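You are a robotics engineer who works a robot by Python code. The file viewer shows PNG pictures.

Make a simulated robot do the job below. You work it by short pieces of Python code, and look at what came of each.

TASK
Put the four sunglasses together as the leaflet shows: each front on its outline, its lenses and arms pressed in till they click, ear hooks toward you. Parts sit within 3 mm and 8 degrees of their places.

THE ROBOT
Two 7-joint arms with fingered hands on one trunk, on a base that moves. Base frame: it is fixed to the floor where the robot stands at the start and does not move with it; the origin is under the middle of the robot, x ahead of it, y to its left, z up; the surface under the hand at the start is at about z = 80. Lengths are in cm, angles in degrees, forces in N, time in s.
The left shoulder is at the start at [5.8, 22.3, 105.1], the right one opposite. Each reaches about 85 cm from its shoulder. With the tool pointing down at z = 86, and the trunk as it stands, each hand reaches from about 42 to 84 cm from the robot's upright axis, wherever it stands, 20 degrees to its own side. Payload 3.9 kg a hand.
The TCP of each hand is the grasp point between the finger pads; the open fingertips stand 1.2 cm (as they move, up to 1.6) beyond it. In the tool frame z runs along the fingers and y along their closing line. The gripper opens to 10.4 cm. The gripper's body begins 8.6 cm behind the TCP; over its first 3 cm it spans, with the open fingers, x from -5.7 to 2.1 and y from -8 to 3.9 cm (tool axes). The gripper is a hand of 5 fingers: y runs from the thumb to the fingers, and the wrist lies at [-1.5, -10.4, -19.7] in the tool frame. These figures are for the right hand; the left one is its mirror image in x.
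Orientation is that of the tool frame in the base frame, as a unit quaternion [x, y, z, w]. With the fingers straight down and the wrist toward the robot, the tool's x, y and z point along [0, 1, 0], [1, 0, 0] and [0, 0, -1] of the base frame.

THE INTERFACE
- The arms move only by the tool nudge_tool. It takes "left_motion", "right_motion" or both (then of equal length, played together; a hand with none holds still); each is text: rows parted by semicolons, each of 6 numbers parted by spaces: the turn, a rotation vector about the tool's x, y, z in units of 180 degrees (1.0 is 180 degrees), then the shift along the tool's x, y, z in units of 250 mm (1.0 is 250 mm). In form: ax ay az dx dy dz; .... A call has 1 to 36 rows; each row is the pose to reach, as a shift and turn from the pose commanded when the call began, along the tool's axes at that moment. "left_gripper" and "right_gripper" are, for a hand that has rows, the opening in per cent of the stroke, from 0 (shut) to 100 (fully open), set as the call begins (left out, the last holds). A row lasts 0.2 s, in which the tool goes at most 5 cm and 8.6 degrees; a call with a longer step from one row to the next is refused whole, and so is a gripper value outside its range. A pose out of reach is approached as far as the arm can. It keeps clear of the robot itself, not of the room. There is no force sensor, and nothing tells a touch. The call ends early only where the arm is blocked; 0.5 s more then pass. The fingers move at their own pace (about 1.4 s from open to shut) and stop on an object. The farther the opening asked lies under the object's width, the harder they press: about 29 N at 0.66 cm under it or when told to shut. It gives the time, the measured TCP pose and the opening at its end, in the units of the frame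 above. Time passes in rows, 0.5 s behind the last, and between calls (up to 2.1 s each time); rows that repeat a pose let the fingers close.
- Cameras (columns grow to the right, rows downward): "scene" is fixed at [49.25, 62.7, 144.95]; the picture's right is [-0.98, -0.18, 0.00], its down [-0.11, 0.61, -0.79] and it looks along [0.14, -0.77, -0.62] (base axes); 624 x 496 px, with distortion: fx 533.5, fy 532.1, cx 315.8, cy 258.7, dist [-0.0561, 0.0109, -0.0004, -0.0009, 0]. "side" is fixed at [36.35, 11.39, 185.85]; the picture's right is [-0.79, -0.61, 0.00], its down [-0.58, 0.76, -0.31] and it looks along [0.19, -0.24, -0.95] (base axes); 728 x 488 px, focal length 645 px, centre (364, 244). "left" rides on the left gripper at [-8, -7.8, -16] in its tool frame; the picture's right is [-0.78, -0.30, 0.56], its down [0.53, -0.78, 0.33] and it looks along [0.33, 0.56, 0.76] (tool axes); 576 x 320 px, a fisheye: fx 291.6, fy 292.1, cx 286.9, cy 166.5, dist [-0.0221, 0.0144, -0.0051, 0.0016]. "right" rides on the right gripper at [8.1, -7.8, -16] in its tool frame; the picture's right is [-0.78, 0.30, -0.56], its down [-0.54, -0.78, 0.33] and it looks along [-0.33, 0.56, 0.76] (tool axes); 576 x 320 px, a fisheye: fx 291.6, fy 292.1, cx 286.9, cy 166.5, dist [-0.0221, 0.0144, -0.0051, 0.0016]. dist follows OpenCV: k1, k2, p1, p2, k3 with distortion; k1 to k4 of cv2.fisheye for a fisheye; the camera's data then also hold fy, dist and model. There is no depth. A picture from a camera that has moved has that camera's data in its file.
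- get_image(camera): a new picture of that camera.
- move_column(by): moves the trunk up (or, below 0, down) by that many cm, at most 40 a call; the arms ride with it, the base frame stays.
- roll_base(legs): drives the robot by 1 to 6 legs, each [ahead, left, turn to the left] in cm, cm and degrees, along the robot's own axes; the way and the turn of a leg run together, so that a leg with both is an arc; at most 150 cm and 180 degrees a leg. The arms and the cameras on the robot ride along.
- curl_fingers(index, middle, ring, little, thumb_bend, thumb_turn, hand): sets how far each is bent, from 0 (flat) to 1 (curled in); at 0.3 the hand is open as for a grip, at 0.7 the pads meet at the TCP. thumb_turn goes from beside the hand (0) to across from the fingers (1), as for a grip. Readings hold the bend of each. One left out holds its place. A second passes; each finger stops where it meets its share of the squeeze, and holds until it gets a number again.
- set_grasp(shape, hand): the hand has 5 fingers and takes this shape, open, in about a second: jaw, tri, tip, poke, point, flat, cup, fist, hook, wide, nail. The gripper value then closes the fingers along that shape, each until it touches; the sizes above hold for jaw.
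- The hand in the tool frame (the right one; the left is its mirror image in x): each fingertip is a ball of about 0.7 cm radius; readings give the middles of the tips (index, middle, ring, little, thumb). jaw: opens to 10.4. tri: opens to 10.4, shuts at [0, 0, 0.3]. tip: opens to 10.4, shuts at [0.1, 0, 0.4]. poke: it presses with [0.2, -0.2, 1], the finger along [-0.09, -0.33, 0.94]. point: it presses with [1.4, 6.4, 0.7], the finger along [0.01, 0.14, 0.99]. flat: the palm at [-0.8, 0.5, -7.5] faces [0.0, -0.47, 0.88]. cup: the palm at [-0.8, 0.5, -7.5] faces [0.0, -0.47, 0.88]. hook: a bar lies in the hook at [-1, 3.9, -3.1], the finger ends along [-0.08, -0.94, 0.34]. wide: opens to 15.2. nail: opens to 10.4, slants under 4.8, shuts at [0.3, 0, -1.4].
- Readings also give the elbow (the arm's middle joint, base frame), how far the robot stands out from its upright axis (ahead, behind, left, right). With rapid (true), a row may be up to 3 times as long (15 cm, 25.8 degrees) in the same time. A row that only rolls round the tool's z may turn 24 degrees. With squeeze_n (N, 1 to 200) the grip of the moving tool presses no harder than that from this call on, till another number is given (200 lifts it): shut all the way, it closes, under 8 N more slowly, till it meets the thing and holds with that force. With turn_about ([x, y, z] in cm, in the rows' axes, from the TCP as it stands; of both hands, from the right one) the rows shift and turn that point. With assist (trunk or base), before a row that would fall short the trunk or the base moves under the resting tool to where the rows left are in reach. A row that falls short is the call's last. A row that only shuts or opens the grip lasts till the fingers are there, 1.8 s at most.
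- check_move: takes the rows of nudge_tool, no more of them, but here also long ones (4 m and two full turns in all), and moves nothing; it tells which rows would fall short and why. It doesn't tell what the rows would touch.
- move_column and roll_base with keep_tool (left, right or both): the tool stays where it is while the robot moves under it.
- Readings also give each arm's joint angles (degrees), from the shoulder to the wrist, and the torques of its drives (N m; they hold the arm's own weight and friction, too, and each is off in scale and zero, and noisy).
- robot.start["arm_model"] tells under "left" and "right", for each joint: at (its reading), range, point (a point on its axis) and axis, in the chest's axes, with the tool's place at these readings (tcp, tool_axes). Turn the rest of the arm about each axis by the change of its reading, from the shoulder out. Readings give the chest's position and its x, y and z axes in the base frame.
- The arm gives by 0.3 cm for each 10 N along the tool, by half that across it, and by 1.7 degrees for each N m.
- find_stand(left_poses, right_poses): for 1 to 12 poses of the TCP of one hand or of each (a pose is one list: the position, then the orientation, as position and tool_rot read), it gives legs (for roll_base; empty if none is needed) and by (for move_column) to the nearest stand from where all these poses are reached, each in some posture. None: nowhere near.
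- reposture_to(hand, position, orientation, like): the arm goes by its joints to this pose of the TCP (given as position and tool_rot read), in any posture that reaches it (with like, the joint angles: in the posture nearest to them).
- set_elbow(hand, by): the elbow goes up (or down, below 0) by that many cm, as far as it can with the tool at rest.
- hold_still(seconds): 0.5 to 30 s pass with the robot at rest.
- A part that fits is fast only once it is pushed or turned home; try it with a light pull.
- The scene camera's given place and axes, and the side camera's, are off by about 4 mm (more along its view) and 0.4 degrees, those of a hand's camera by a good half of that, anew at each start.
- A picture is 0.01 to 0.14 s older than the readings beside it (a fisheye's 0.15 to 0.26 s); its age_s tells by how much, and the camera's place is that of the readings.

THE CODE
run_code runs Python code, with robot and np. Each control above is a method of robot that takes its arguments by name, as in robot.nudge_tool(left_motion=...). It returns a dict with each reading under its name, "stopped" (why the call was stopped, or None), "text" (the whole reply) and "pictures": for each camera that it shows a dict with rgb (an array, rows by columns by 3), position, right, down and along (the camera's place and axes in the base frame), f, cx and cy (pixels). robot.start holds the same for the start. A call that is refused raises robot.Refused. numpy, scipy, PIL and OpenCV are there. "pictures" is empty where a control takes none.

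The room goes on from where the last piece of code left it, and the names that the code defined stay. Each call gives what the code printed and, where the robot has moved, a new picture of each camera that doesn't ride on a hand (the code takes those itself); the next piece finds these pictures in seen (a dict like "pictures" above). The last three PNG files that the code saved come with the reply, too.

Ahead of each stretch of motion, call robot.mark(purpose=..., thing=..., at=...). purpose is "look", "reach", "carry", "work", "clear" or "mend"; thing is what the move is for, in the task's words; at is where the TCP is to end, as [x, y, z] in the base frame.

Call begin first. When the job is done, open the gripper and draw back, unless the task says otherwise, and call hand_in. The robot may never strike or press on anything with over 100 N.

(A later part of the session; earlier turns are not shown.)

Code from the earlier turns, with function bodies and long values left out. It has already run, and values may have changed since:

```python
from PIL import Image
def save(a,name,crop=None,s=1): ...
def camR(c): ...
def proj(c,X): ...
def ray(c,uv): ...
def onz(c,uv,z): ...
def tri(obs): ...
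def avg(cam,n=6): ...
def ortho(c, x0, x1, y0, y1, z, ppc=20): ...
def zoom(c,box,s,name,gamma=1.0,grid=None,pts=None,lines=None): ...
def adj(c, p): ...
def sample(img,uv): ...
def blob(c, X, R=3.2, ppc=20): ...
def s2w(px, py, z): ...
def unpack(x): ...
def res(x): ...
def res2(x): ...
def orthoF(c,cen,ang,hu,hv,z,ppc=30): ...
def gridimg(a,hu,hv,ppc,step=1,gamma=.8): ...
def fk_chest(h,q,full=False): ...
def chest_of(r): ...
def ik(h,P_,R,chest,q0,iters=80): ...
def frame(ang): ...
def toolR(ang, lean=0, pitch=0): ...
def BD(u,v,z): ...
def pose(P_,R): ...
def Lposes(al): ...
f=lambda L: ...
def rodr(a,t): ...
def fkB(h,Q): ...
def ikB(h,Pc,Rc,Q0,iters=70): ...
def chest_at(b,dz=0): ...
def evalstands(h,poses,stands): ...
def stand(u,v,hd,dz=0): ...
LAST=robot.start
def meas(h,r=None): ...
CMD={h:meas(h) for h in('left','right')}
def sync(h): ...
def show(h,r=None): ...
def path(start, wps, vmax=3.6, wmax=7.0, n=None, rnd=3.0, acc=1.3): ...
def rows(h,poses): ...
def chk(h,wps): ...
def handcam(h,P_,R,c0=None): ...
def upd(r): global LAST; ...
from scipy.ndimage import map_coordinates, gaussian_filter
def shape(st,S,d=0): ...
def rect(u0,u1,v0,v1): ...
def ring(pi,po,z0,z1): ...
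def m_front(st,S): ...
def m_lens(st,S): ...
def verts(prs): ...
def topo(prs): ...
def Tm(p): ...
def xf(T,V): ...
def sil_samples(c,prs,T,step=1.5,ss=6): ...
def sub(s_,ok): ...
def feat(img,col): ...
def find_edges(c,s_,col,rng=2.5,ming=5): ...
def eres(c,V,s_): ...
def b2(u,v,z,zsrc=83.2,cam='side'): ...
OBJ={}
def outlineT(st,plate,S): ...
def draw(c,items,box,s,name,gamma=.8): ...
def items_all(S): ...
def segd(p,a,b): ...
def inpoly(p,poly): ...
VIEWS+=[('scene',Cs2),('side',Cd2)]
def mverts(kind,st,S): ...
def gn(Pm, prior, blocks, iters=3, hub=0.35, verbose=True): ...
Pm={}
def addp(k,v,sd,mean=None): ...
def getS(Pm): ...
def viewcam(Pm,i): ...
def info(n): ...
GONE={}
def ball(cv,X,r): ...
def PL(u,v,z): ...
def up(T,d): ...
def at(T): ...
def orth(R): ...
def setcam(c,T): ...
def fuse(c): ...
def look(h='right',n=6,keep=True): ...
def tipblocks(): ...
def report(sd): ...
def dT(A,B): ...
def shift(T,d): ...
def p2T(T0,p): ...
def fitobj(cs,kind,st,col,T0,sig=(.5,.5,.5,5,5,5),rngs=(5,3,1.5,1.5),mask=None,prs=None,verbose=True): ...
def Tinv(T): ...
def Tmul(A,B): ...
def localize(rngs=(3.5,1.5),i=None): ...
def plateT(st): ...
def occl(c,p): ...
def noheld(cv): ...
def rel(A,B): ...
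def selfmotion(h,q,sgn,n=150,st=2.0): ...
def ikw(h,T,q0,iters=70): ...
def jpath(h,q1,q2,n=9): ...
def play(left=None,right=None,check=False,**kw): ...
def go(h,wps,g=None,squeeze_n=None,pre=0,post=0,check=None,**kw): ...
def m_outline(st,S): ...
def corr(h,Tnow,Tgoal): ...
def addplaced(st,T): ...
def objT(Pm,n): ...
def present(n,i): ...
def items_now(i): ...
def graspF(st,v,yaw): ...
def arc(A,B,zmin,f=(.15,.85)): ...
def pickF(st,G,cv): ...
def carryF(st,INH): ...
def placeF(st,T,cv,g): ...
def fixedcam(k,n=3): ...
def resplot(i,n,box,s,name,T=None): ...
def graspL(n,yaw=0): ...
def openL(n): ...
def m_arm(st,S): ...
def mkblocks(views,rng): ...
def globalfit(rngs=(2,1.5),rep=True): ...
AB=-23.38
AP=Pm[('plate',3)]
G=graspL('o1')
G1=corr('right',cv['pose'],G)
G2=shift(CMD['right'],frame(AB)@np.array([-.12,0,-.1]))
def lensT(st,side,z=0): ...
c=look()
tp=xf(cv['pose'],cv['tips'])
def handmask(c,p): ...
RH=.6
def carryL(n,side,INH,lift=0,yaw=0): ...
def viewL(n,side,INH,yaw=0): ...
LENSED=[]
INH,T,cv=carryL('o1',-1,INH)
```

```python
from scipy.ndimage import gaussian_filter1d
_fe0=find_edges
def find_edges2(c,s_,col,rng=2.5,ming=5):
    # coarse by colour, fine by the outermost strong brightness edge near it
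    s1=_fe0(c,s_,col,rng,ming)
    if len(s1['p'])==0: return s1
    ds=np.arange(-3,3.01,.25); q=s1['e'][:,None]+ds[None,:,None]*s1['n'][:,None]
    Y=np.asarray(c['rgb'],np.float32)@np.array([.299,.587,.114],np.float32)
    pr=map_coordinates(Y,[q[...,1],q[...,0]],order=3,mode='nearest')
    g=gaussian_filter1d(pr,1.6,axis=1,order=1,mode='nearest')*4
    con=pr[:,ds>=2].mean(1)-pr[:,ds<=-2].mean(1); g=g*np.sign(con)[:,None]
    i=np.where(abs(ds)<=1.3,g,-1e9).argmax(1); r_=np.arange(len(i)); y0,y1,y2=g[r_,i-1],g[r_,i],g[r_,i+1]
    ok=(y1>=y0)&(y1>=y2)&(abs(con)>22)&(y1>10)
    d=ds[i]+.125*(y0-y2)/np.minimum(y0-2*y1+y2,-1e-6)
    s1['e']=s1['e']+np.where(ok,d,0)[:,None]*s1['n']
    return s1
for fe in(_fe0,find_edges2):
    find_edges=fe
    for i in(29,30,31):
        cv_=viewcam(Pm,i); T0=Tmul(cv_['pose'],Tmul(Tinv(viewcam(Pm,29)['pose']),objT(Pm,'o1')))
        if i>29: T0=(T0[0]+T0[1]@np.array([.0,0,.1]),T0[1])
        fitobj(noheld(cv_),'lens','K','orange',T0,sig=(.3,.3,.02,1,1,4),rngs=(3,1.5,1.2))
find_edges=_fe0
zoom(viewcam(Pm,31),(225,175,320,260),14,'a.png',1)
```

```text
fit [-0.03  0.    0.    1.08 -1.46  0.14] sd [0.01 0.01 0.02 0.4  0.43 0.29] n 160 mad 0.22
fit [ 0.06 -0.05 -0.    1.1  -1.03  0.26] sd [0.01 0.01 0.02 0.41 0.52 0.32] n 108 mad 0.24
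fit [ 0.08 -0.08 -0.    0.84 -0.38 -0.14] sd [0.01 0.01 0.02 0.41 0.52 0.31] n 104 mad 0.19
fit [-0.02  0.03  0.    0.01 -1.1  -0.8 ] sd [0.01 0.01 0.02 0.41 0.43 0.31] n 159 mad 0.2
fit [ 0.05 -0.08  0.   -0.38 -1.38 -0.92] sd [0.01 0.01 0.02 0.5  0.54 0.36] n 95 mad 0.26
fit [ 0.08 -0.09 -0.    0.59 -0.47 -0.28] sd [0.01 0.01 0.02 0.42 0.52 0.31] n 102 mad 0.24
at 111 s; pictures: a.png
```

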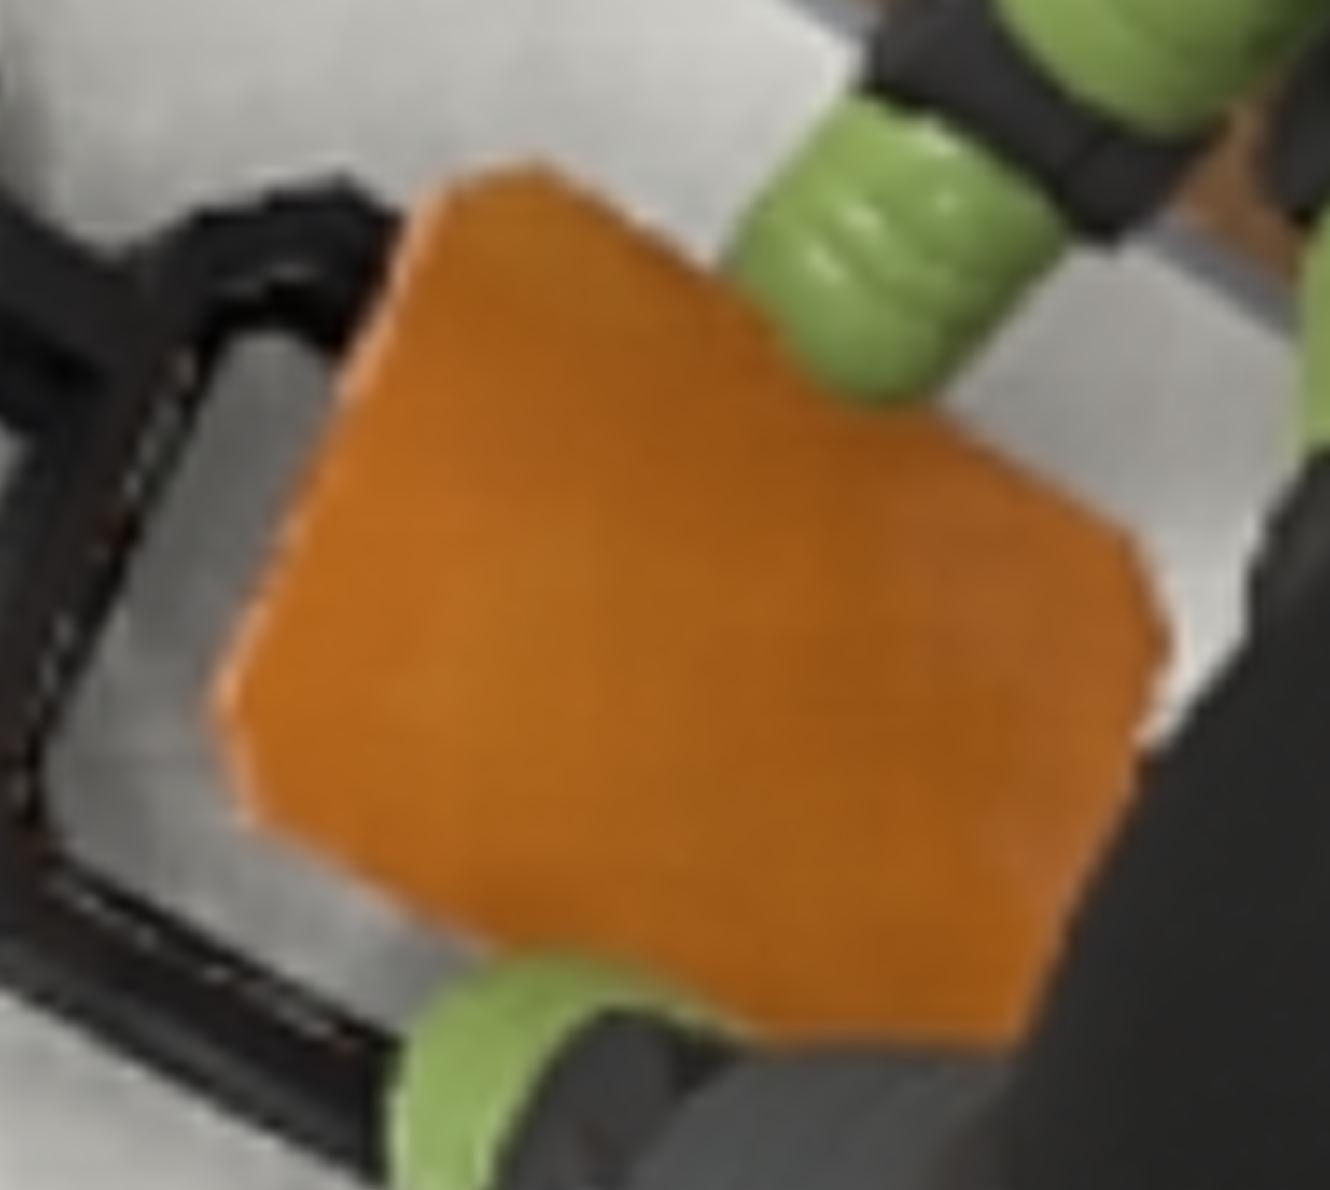

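```python
def lowerL(n,side,INH,T,cv,yaw=0,dz=0,bias=(0,.03)):
    st=OBJ[n]['st']; tp=xf(cv['pose'],cv['tips']); tz=((tp[[0,4]]-T[0])@T[1])[:,2].min()
    Tg=lensT(st,side,RH+.66-tz+dz); Tg=(xf(Tg,np.array([-bias[0],-bias[1],0])),Tg[1]@frame(yaw))
    G=corr('right',T,Tg)
    go('right',[up(G,.6),G],vmax=.6,acc=.3,rnd=.2)
    return viewL(n,side,INH,yaw)
INH,T,cv=lowerL('o1',-1,INH,T,cv)
cl=look('left',8,keep=False); zoom(cl,(340,5,400,55),20,'b.png',.8)
```

```text
right t 112.6 pos [ 58.4  -12.37  83.57] meas-cmd [-0.1  -0.14 -0.04] [-0.25 -0.13 -0.23] w 3.06 q [73.2, 40.6, -54.6, 96.1, 34.7, -98.3, 68.0]
n 1033 mad 0.234 step 0.006
view 32 [-0.   -0.02 -0.06  0.02 -0.11  0.03] true-cmd [-0.09 -0.14 -0.1  -0.21 -0.2  -0.11]
fit [-0.02  0.06 -0.02 -0.37 -1.53  0.56] sd [0.03 0.03 0.05 0.49 0.66 0.33] n 101 mad 0.16
lens in rim frame [ 0.01 -0.07  1.34 -0.33 -1.48  0.24] tips in lens frame [[2.19, 0.06, -0.19], [-2.32, 0.1, 0.09]]
at 113 s; pictures: scene, side, a.png, b.png
```

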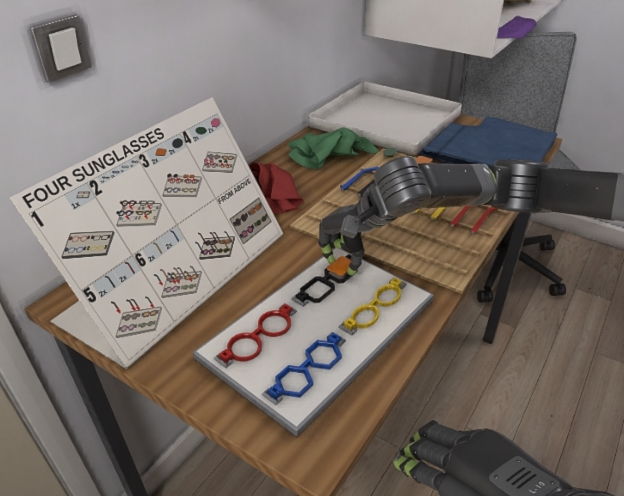

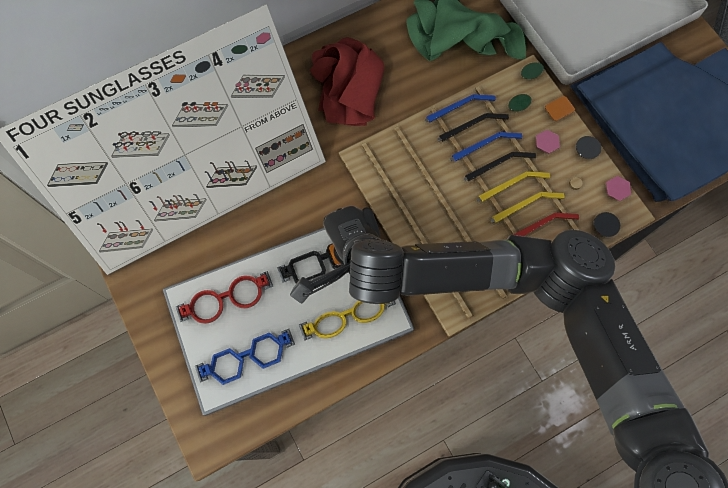

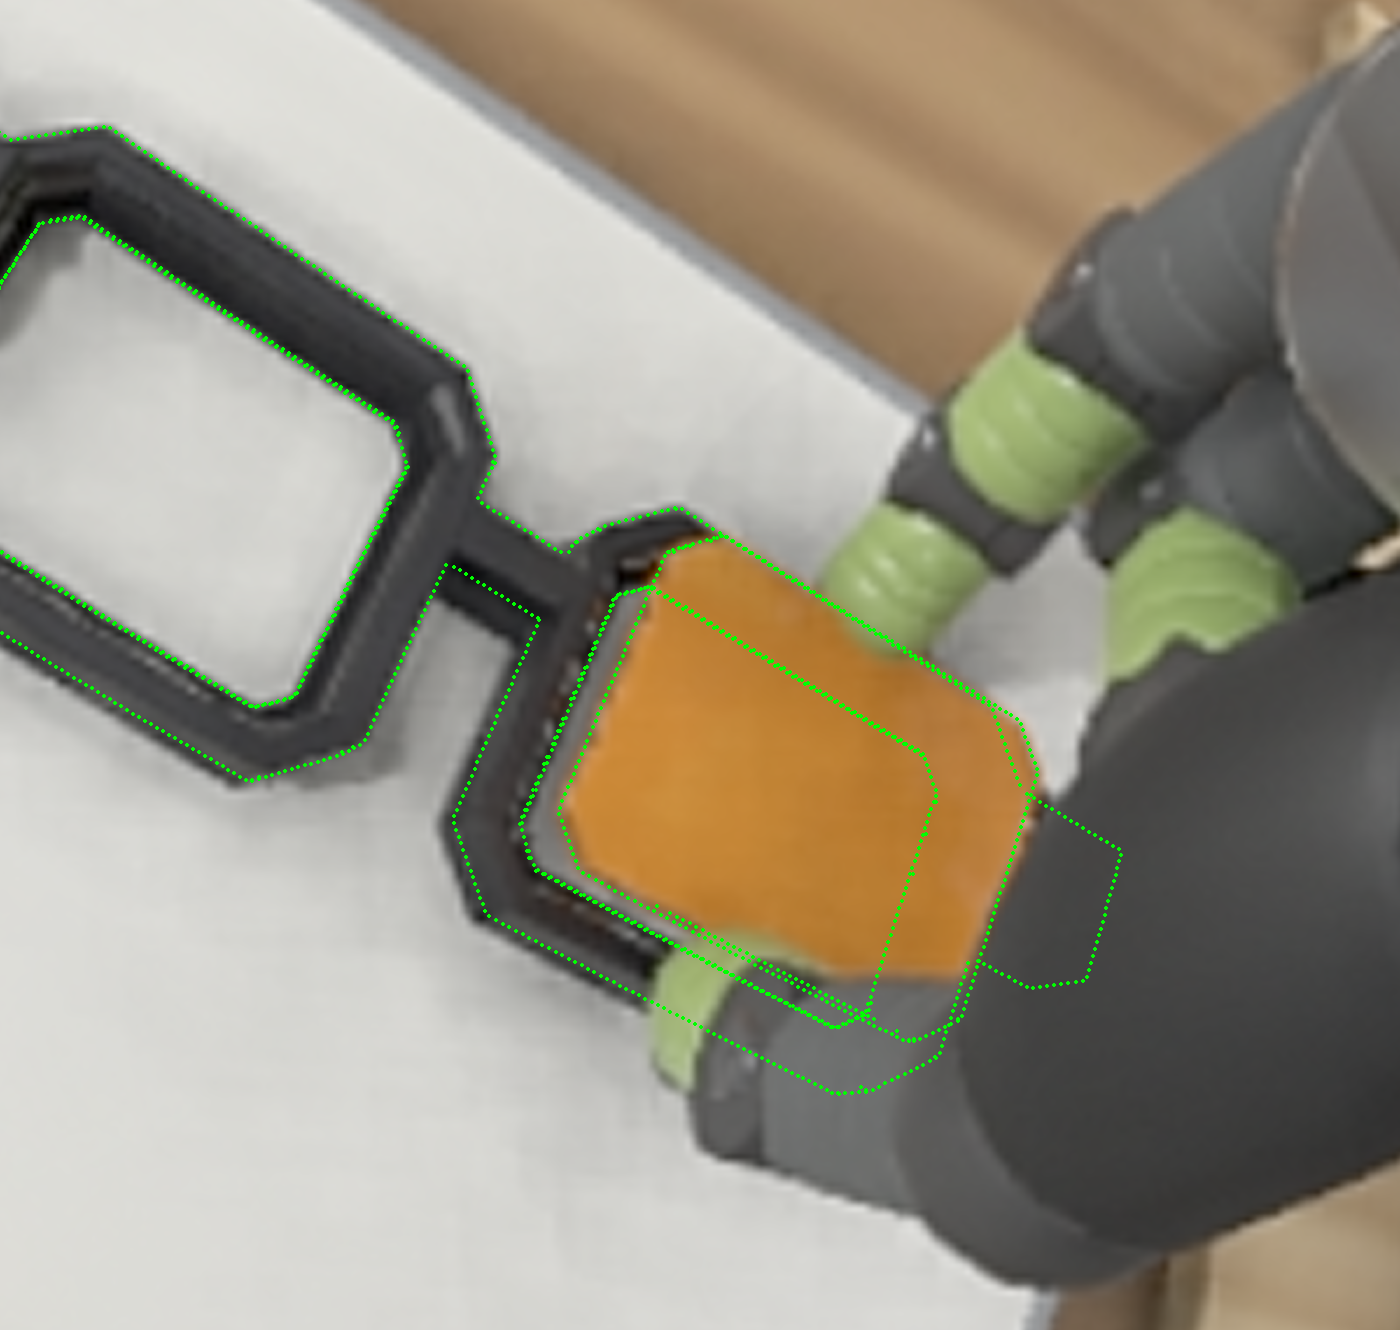

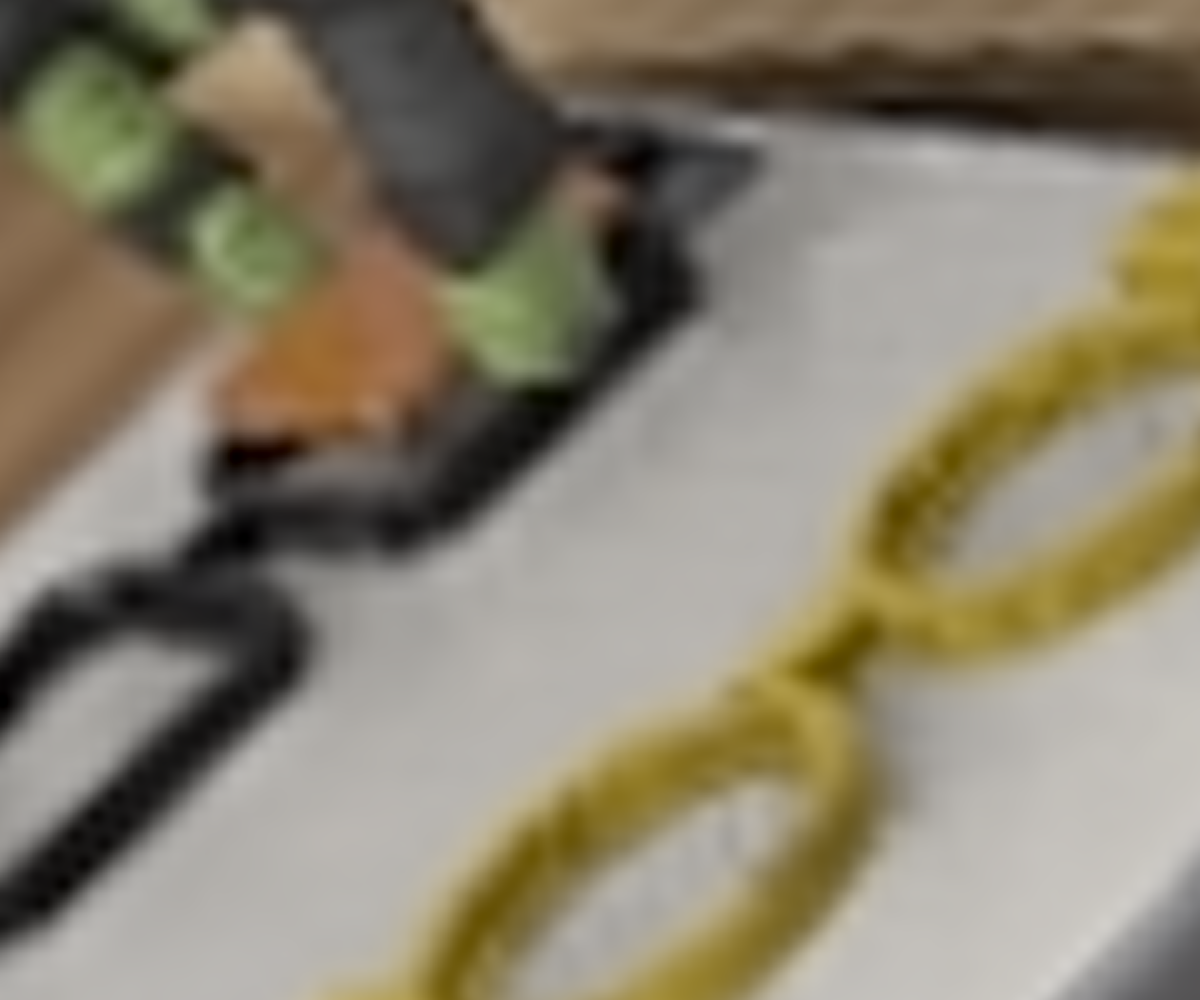

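```python
G=shift(CMD['right'],frame(AP)@np.array([0,.07,0.0]))
play(right=[G])
play(right=[G]*2,rg=openL('o1')); show('right')
def seatL(n,side,z0=.5,box=(160,110,360,300),name='a.png',sig=(.3,.3,.3,4,4,4),yaw=0):
    st,col=OBJ[n]['st'],OBJ[n]['col']
    c=look(); c['lensed']=LENSED+[st]; cv=localize()
    T0=lensT(st,side,z0); T0=(T0[0],T0[1]@frame(yaw))
    T=fitobj(cv,'lens',st,col,T0,sig=sig,rngs=(4,2,1.2),prs=[(shape(st,getS(Pm),0),-.01,0)]); print('lens in rim frame',rel(T,lensT(st,side)))
    zoom(cv,box,7,name,.6)
    return cv
cv=seatL('o1',-1)
```

```text
right t 114.7 pos [ 58.45 -12.1   83.54] meas-cmd [-0.08  0.07 -0.07] [-0.19 -0.22 -0.13] w 4.72 q [73.2, 40.5, -54.6, 96.2, 34.6, -98.5, 68.2]
n 835 mad 0.245 step 0.005
view 33 [-0.   -0.07 -0.03  0.08 -0.05  0.09] true-cmd [-0.13 -0.07 -0.15 -0.1  -0.2  -0.03]
fit [-0.36  0.46  0.98  3.67  3.16  3.33] sd [0.03 0.03 0.06 0.31 0.39 0.24] n 267 mad 0.24
lens in rim frame [-0.36  0.46  1.48  3.67  3.16  3.33]
at 115 s; pictures: scene, side, a.png
```

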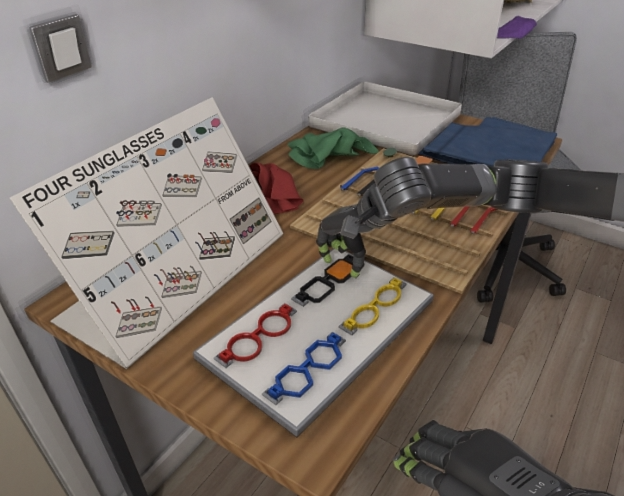

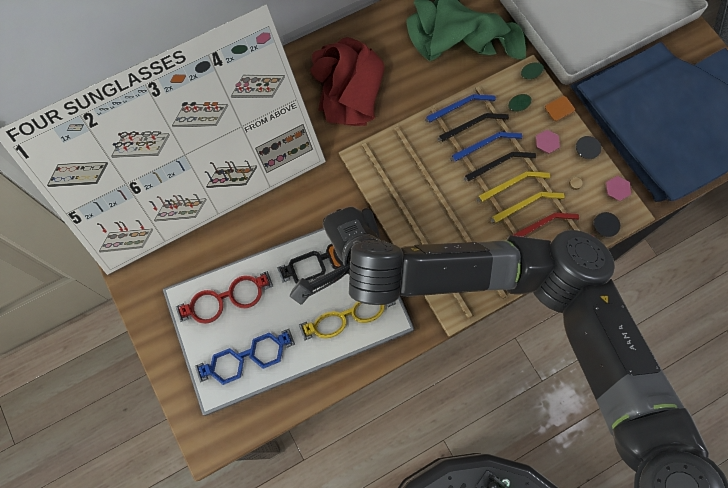

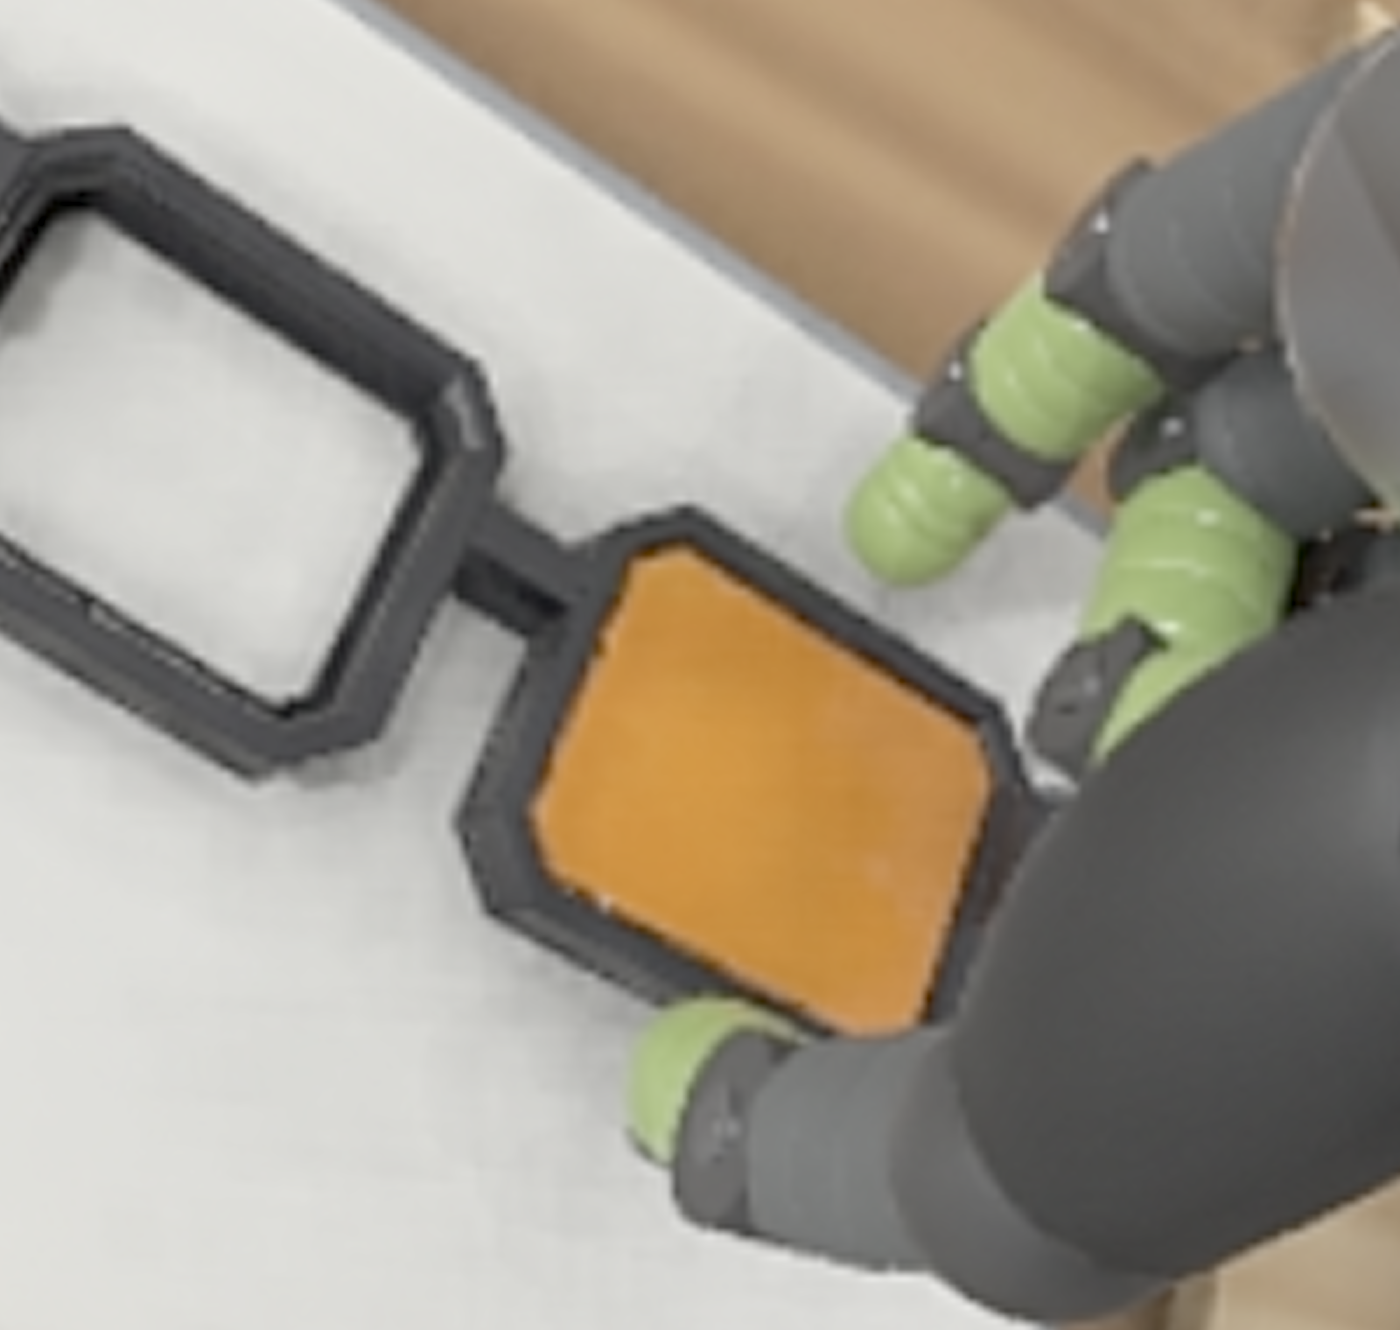

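```python
def lensZ(cv,n,side,yaw=0,z0=.5):
    st,col=OBJ[n]['st'],OBJ[n]['col']; T0=lensT(st,side,z0); T0=(T0[0],T0[1]@frame(yaw))
    T=fitobj(cv,'lens',st,col,T0,sig=(.005,.005,.3,4,4,2),rngs=(3,2,1.2),prs=[(shape(st,getS(Pm),0),-.01,0)],verbose=False); r=rel(T,lensT(st,side)); print('lens top, if centred',r); return r
lensZ(cv,'o1',-1); cv_before=cv
off=CMD['right'][0]-cv['pose'][0]
Rp=CMD['right'][1]; touch=lensT('K',-1,.65+1.05)[0]+off+frame(AP)@np.array([.05,0,0])
robot.mark(purpose='work',thing='orange lens',at=at((touch,0)))
go('right',[(touch+[0,0,.6],Rp)],n=1)
tq0=np.array(LAST['right_joint torques'])
play(right=[CMD['right']]*3+path(CMD['right'],[(touch+[0,0,-1.1],Rp)],vmax=.4,acc=.3),rg=0,squeeze_n=200); show('right')
print(LAST['right_fingertips'],np.array(LAST['right_joint torques'])-tq0)
c=look(); c['lensed']=['K']; cv=localize(); lensZ(cv,'o1',-1)
tp=xf(cv['pose'],cv['tips']); T=lensT('K',-1); print('tips in rim frame',np.round((tp[[0,4]]-T[0])@T[1],2).tolist())
zoom(cv,(160,110,360,300),7,'a.png',.6)
```

```text
lens top, if centred [-0.    0.    0.6  -0.84 -2.14  2.59]
right t 115.4 pos [ 58.34 -12.34  84.42] meas-cmd [-0.11 -0.12  0.07] [-0.19 -0.22 -0.13] w 4.72 q [73.9, 40.6, -54.2, 96.6, 35.1, -99.4, 67.9]
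right t 119.1 pos [ 58.42 -12.    82.9 ] meas-cmd [-0.03  0.22  0.25] [-0.19 -0.23 -0.23] w 0.0 q [73.1, 40.7, -55.8, 96.0, 34.6, -97.4, 69.0]
[[0.52, -1.44, -0.24], [-0.83, -0.22, -5.39], [-2.52, -0.61, -6.01], [-3.59, -0.65, -6.55], [-0.65, 0.75, -0.31]] [-2.41 -0.13 -1.44 -0.68 -0.04  0.05  0.06]
n 759 mad 0.248 step 0.002
view 34 [ 0.03 -0.13  0.13  0.1  -0.09 -0.01] true-cmd [ 0.01  0.    0.35 -0.15 -0.38 -0.17]
lens top, if centred [-0.   -0.    0.5  -2.19 -9.01  2.35]
tips in rim frame [[-1.29, 0.68, 1.34], [0.88, -0.52, 1.43]]
at 119 s; pictures: scene, side, a.png
```

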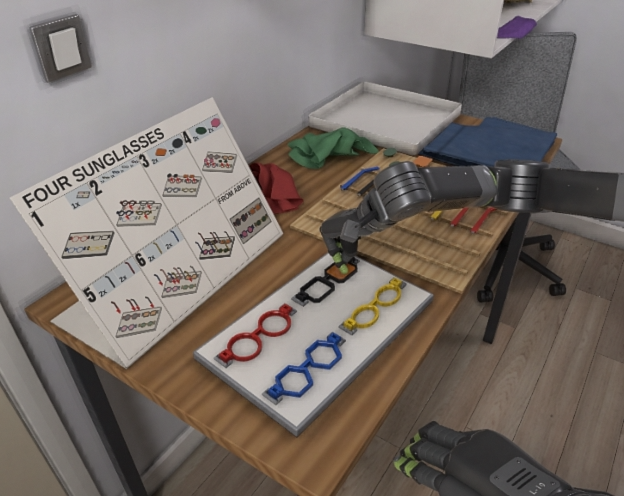

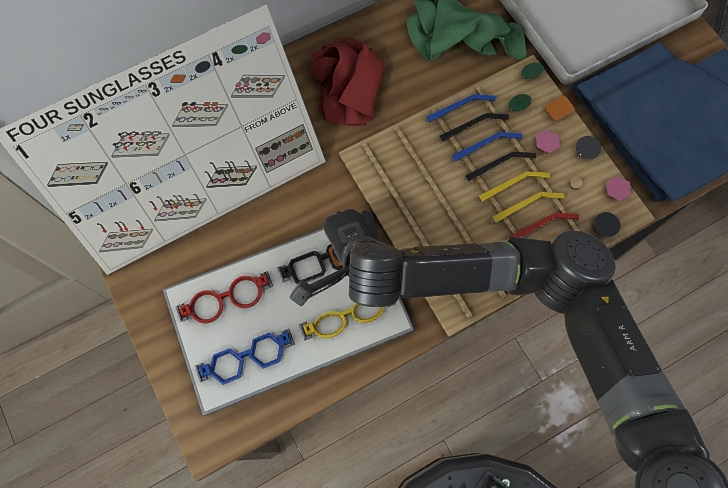

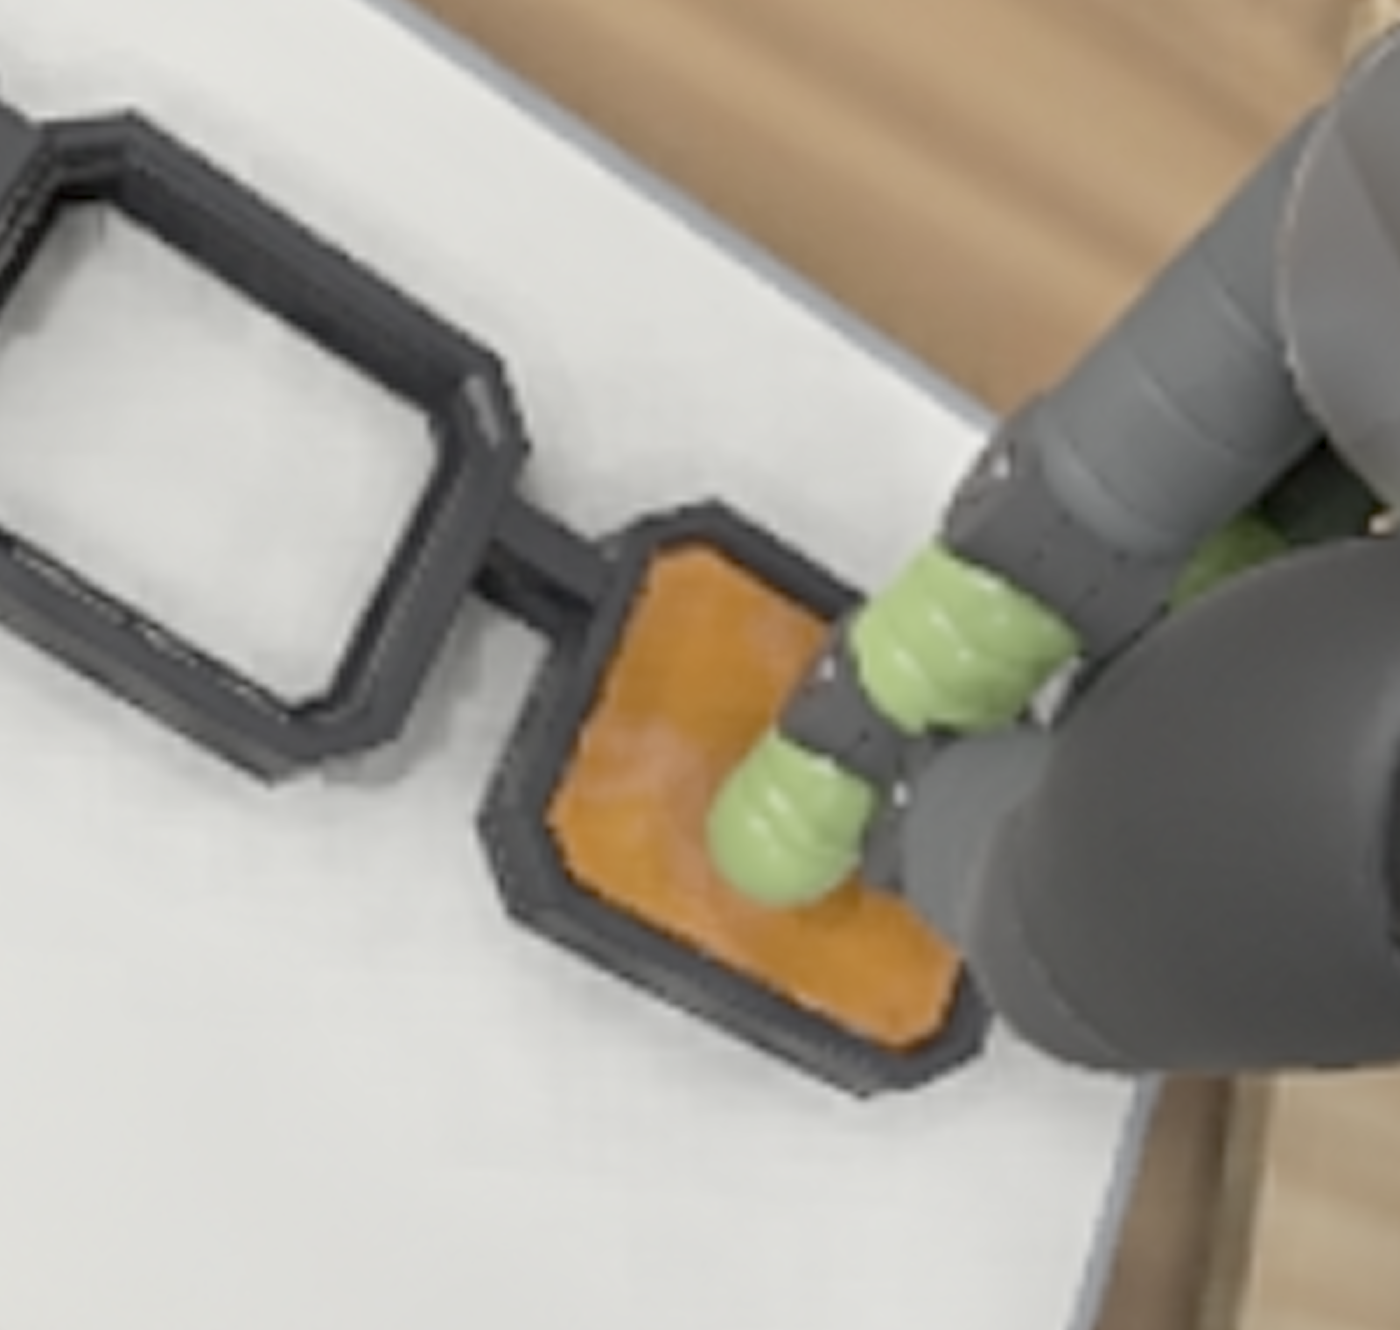

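```python
robot.mark(purpose='work',thing='orange lens',at=at((touch,0)))
go('right',[(touch+[0,0,.5],Rp)],n=2)
play(right=[CMD['right']]*2,rg=6); show('right'); print(LAST['right_fingertips'])
tq0=np.array(LAST['right_joint torques'])
play(right=path(CMD['right'],[(touch+[0,0,-1.1],Rp)],vmax=.4,acc=.3)); show('right')
print(LAST['right_fingertips'],np.array(LAST['right_joint torques'])-tq0)
c=look(); c['lensed']=['K']; cv=localize(); lensZ(cv,'o1',-1)
tp=xf(cv['pose'],cv['tips']); T=lensT('K',-1); print('tips in rim frame',np.round((tp[[0,4]]-T[0])@T[1],2).tolist())
zoom(cv,(160,110,360,300),7,'a.png',.6)
```

```text
right t 120.2 pos [ 58.23 -12.14  84.17] meas-cmd [-0.22  0.08 -0.08] [-0.25 -0.13 -0.13] w 0.0 q [74.3, 40.7, -55.1, 96.3, 35.5, -98.8, 68.2]
right t 122.1 pos [ 58.24 -12.14  84.17] meas-cmd [-0.21  0.08 -0.08] [-0.19 -0.23 -0.23] w 0.76 q [74.3, 40.7, -55.1, 96.3, 35.5, -98.8, 68.3]
[[0.08, 1.06, 0.34], [-0.93, -0.39, -4.63], [-2.49, -0.69, -5.57], [-3.55, -0.83, -6.1], [-0.04, -1.07, 0.29]]
right t 123.8 pos [ 58.46 -12.22  83.44] meas-cmd [0.01 0.   0.79] [-0.16 -0.74 -0.28] w 0.42 q [73.1, 40.8, -55.1, 96.2, 34.3, -97.5, 68.7]
[[0.12, 0.88, 0.39], [-0.93, -0.39, -4.63], [-2.49, -0.69, -5.57], [-3.55, -0.83, -6.1], [0.0, -0.95, 0.3]] [-8.41 -1.68 -4.58 -2.23  1.31 -0.18 -0.05]
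n 801 mad 0.285 step 0.009
view 35 [ 0.05 -0.14 -0.07  0.09 -0.04  0.08] true-cmd [ 0.02 -0.16  0.71 -0.09 -0.83 -0.17]
lens top, if centred [-0.   -0.    0.37 -0.3  -6.39  0.72]
tips in rim frame [[1.12, 0.1, 1.08], [-0.72, 0.01, 1.16]]
at 124 s; pictures: scene, side, a.png
```

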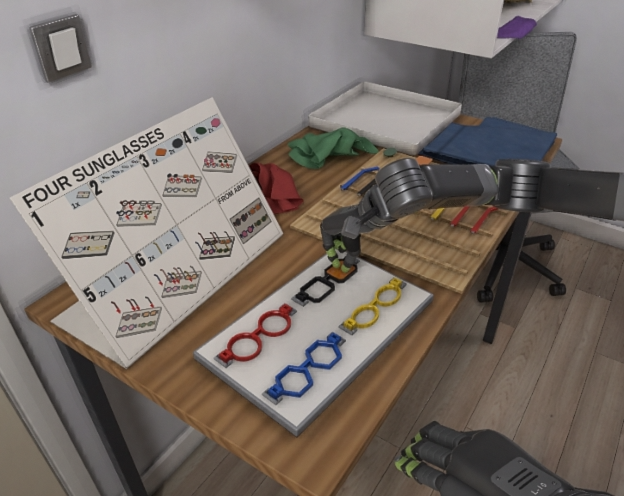

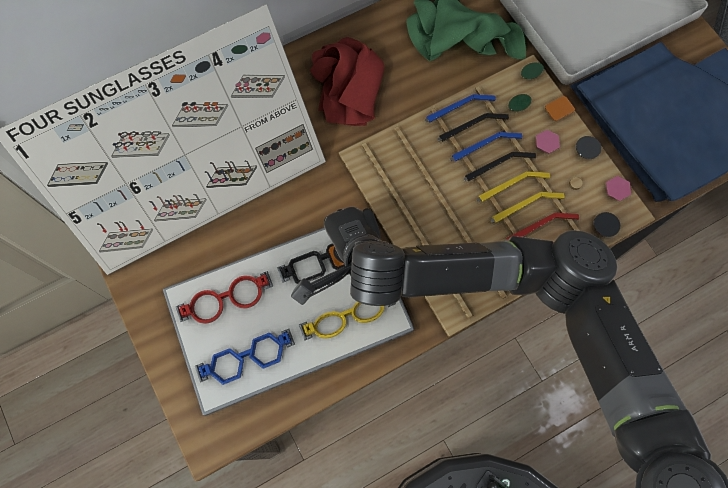

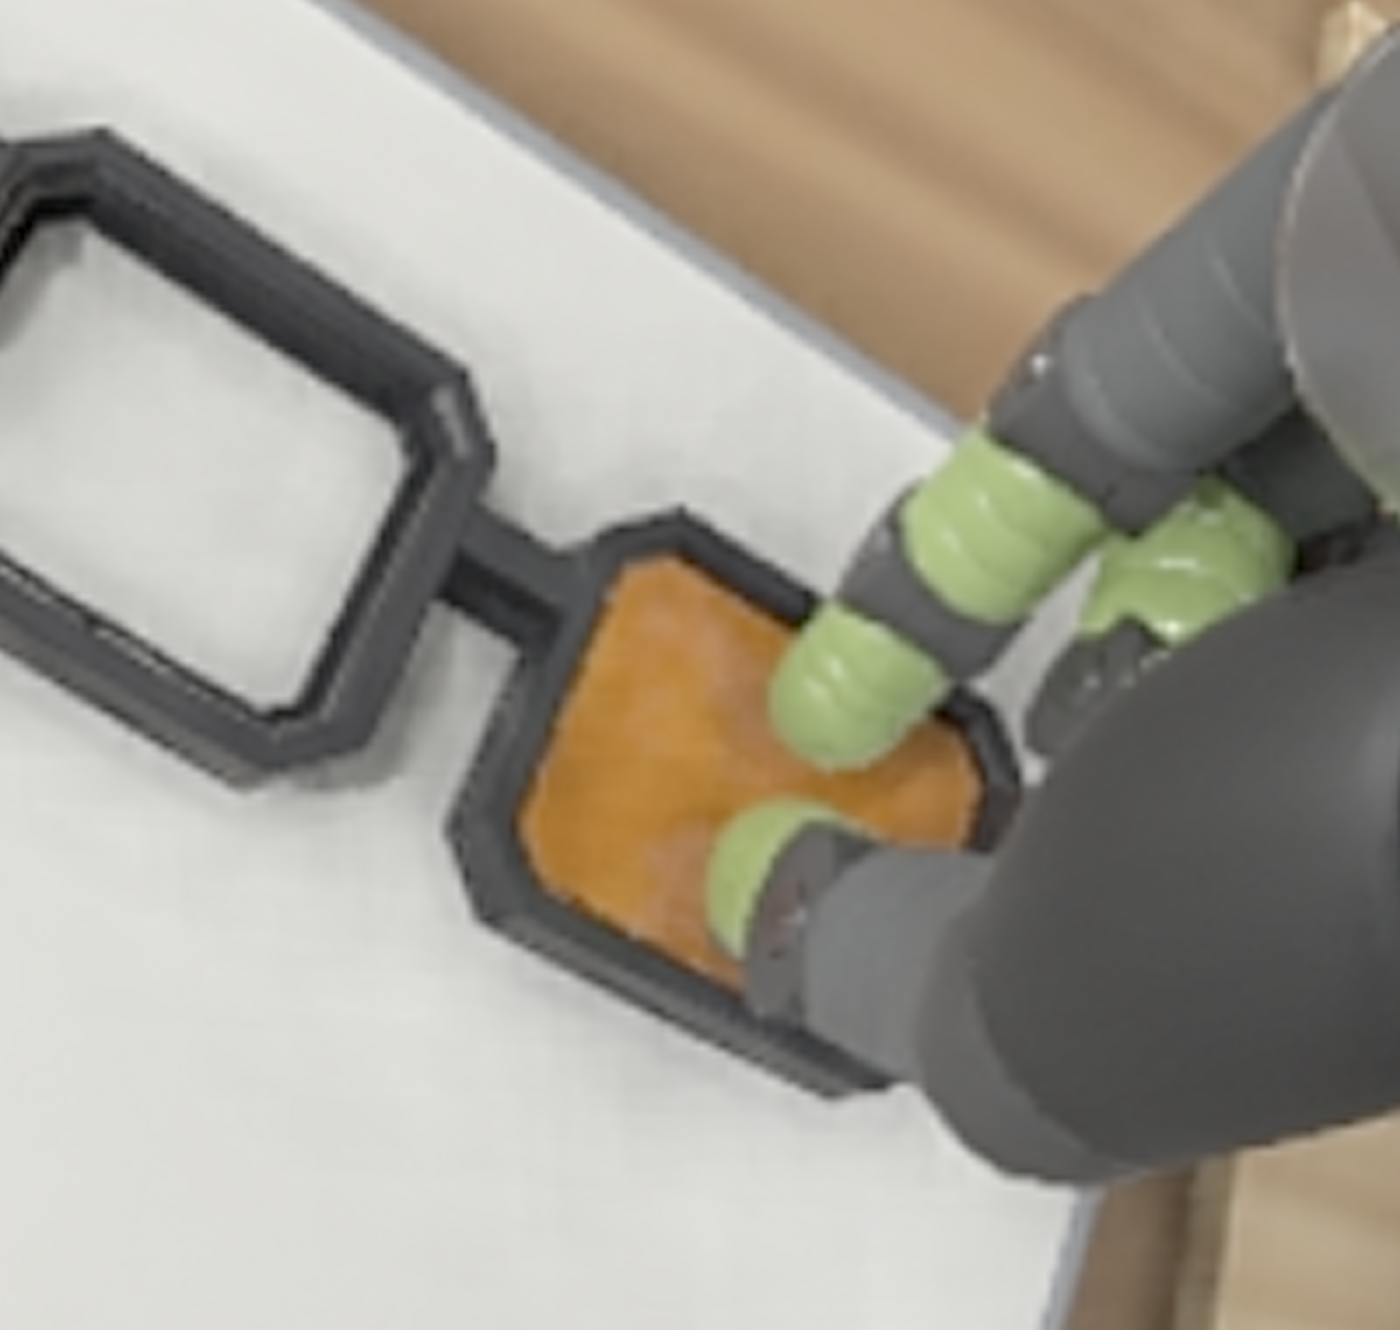

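```python
def force(h,dtq):
    cp,cR=chest_of(LAST); p,r,pts,axs=fk_chest(h,LAST[h+'_joint angles'],True); J=(np.cross(axs,p-pts)/100)@cR.T
    w=np.array([1,1,1,1.5,2,2,2]); return np.round(-np.linalg.lstsq(J*w[:,None],np.asarray(dtq)*w,rcond=None)[0],1)
print('force on the hand',force('right',np.array(LAST['right_joint torques'])-tq0))
robot.mark(purpose='clear',thing='orange lens',at=at((touch+[0,0,3],0)))
go('right',[(touch+[0,0,2.5],Rp)],vmax=1.5,acc=.6)
play(right=[CMD['right']],rg=openL('o2')) if False else None
c=look(); c['lensed']=['K']; cv=localize(); lensZ(cv,'o1',-1)
def rimview(cv,st,side,z=RH,ppc=110): 
    T=lensT(st,side); return gridimg(orthoF(cv,T[0],np.degrees(np.arctan2(T[1][1,0],T[1][0,0])),3.2,3.4,T[0][2]+z,ppc),3.2,3.4,ppc,gamma=.55)
def side_by_side(ims,name):
    im=Image.new('RGB',(sum(i.width for i in ims),max(i.height for i in ims))); x=0
    for i in ims: im.paste(i,(x,0)); x+=i.width
    im.save(name)
side_by_side([rimview(cv_before,'K',-1),rimview(cv,'K',-1)],'a.png')
```

```text
force on the hand [-3.1 -1.4 16.3]
right t 125.2 pos [ 58.39 -12.15  86.16] meas-cmd [-0.06  0.07 -0.09] [-0.2   0.03 -0.13] w 0.61 q [76.0, 40.2, -53.7, 96.1, 36.3, -101.1, 66.9]
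n 874 mad 0.289 step 0.011
view 36 [ 0.08 -0.04 -0.07  0.06 -0.03 -0.  ] true-cmd [ 0.02 -0.06 -0.18 -0.11 -0.06 -0.06]
lens top, if centred [-1.000e-02 -0.000e+00  3.700e-01  2.720e+00 -1.334e+01  2.300e-01]
at 125 s; pictures: scene, side, a.png
```

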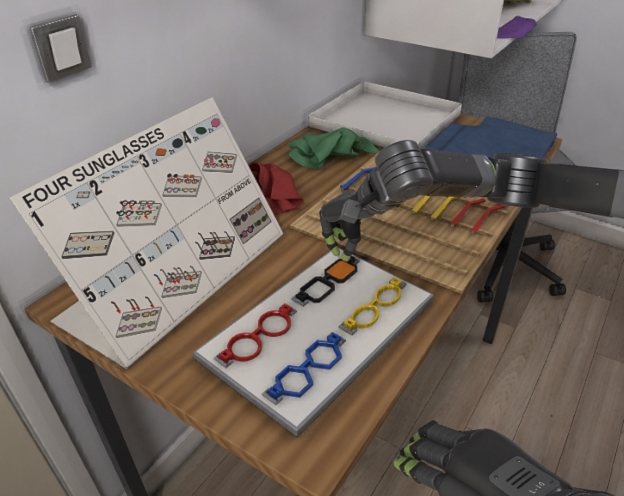

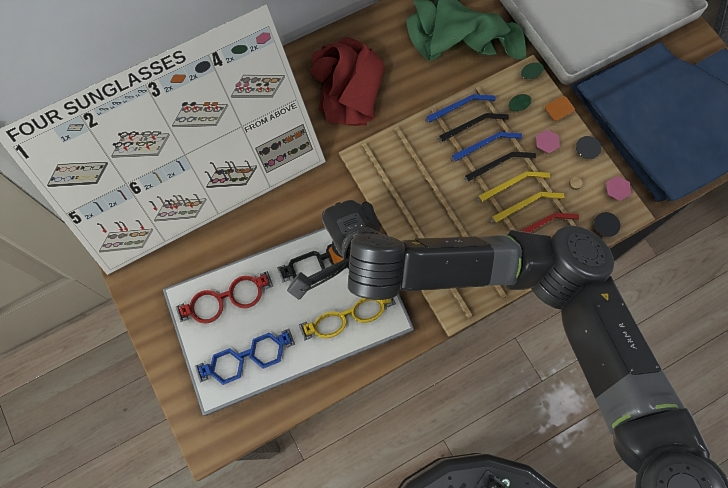

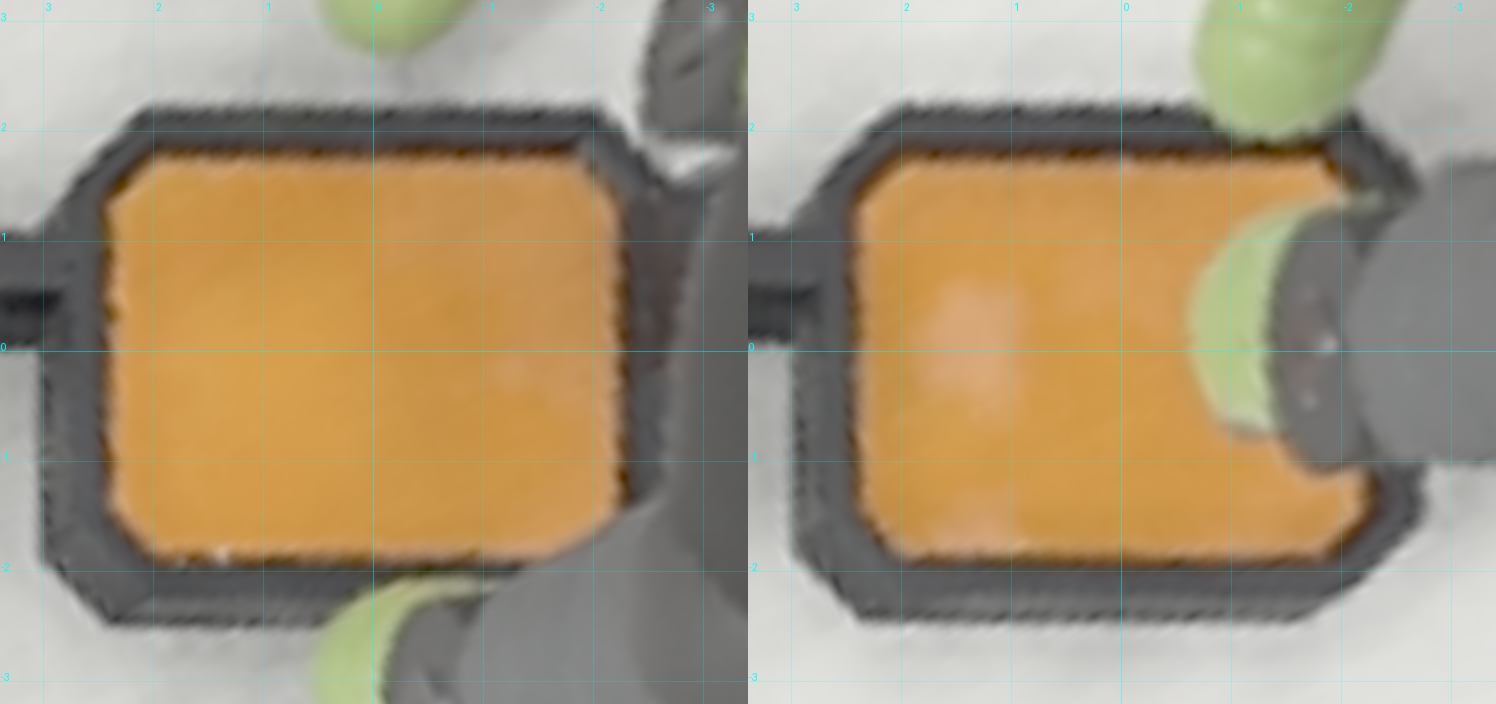

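```python
import matplotlib
matplotlib.use('Agg'); import matplotlib.pyplot as plt
def prof(cv,T,a,b,w,z,n=400):
    a=np.array(a,float);b=np.array(b,float); d=(b-a)/np.linalg.norm(b-a); nn=np.array([-d[1],d[0]])
    Pp=a+np.linspace(0,1,n)[:,None,None]*(b-a)+np.linspace(-w,w,25)[None,:,None]*nn
    uv=proj(cv,xf(T,np.concatenate([Pp,np.full(Pp.shape[:2]+(1,),z)],-1)))
    return np.stack([map_coordinates(np.asarray(cv['rgb'],np.float32)[...,k],[uv[...,1],uv[...,0]],order=3) for k in range(3)],-1).mean(1)
fig,ax=plt.subplots(3,1,figsize=(14,12))
for i in(33,34,35,36):
    cv_=viewcam(Pm,i); ax[0].plot(np.linspace(-2.8,2.8,400),prof(cv_,lensT('K',-1),(-2.8,1.45),(2.8,1.45),.3,.6)@[.3,.59,.11],label=str(i))
    ax[1].plot(np.linspace(-3.3,3.3,400),prof(cv_,lensT('K',-1),(-.9,-3.3),(-.9,3.3),.35,.6)@[.3,.59,.11],label=str(i))
    ax[2].plot(np.linspace(-2.8,2.8,400),prof(cv_,lensT('K',1),(-2.8,0),(2.8,0),1.2,.6)@[.3,.59,.11],label=str(i))
for a in ax: a.legend(); a.grid(); a.minorticks_on()
plt.tight_layout(); plt.savefig('a.png'); plt.close()
side_by_side([rimview(viewcam(Pm,27),'Y',1),rimview(viewcam(Pm,23),'B',1)],'b.png')
side_by_side([rimview(viewcam(Pm,19),'R',-1),rimview(viewcam(Pm,33),'K',1)],'c.png')
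```

```text
Traceback (most recent call last):
  File "code52", line 2, in <module>
    import matplotlib
ModuleNotFoundError: No module named 'matplotlib'
at 125 s; pictures: none, as the robot has not moved
```

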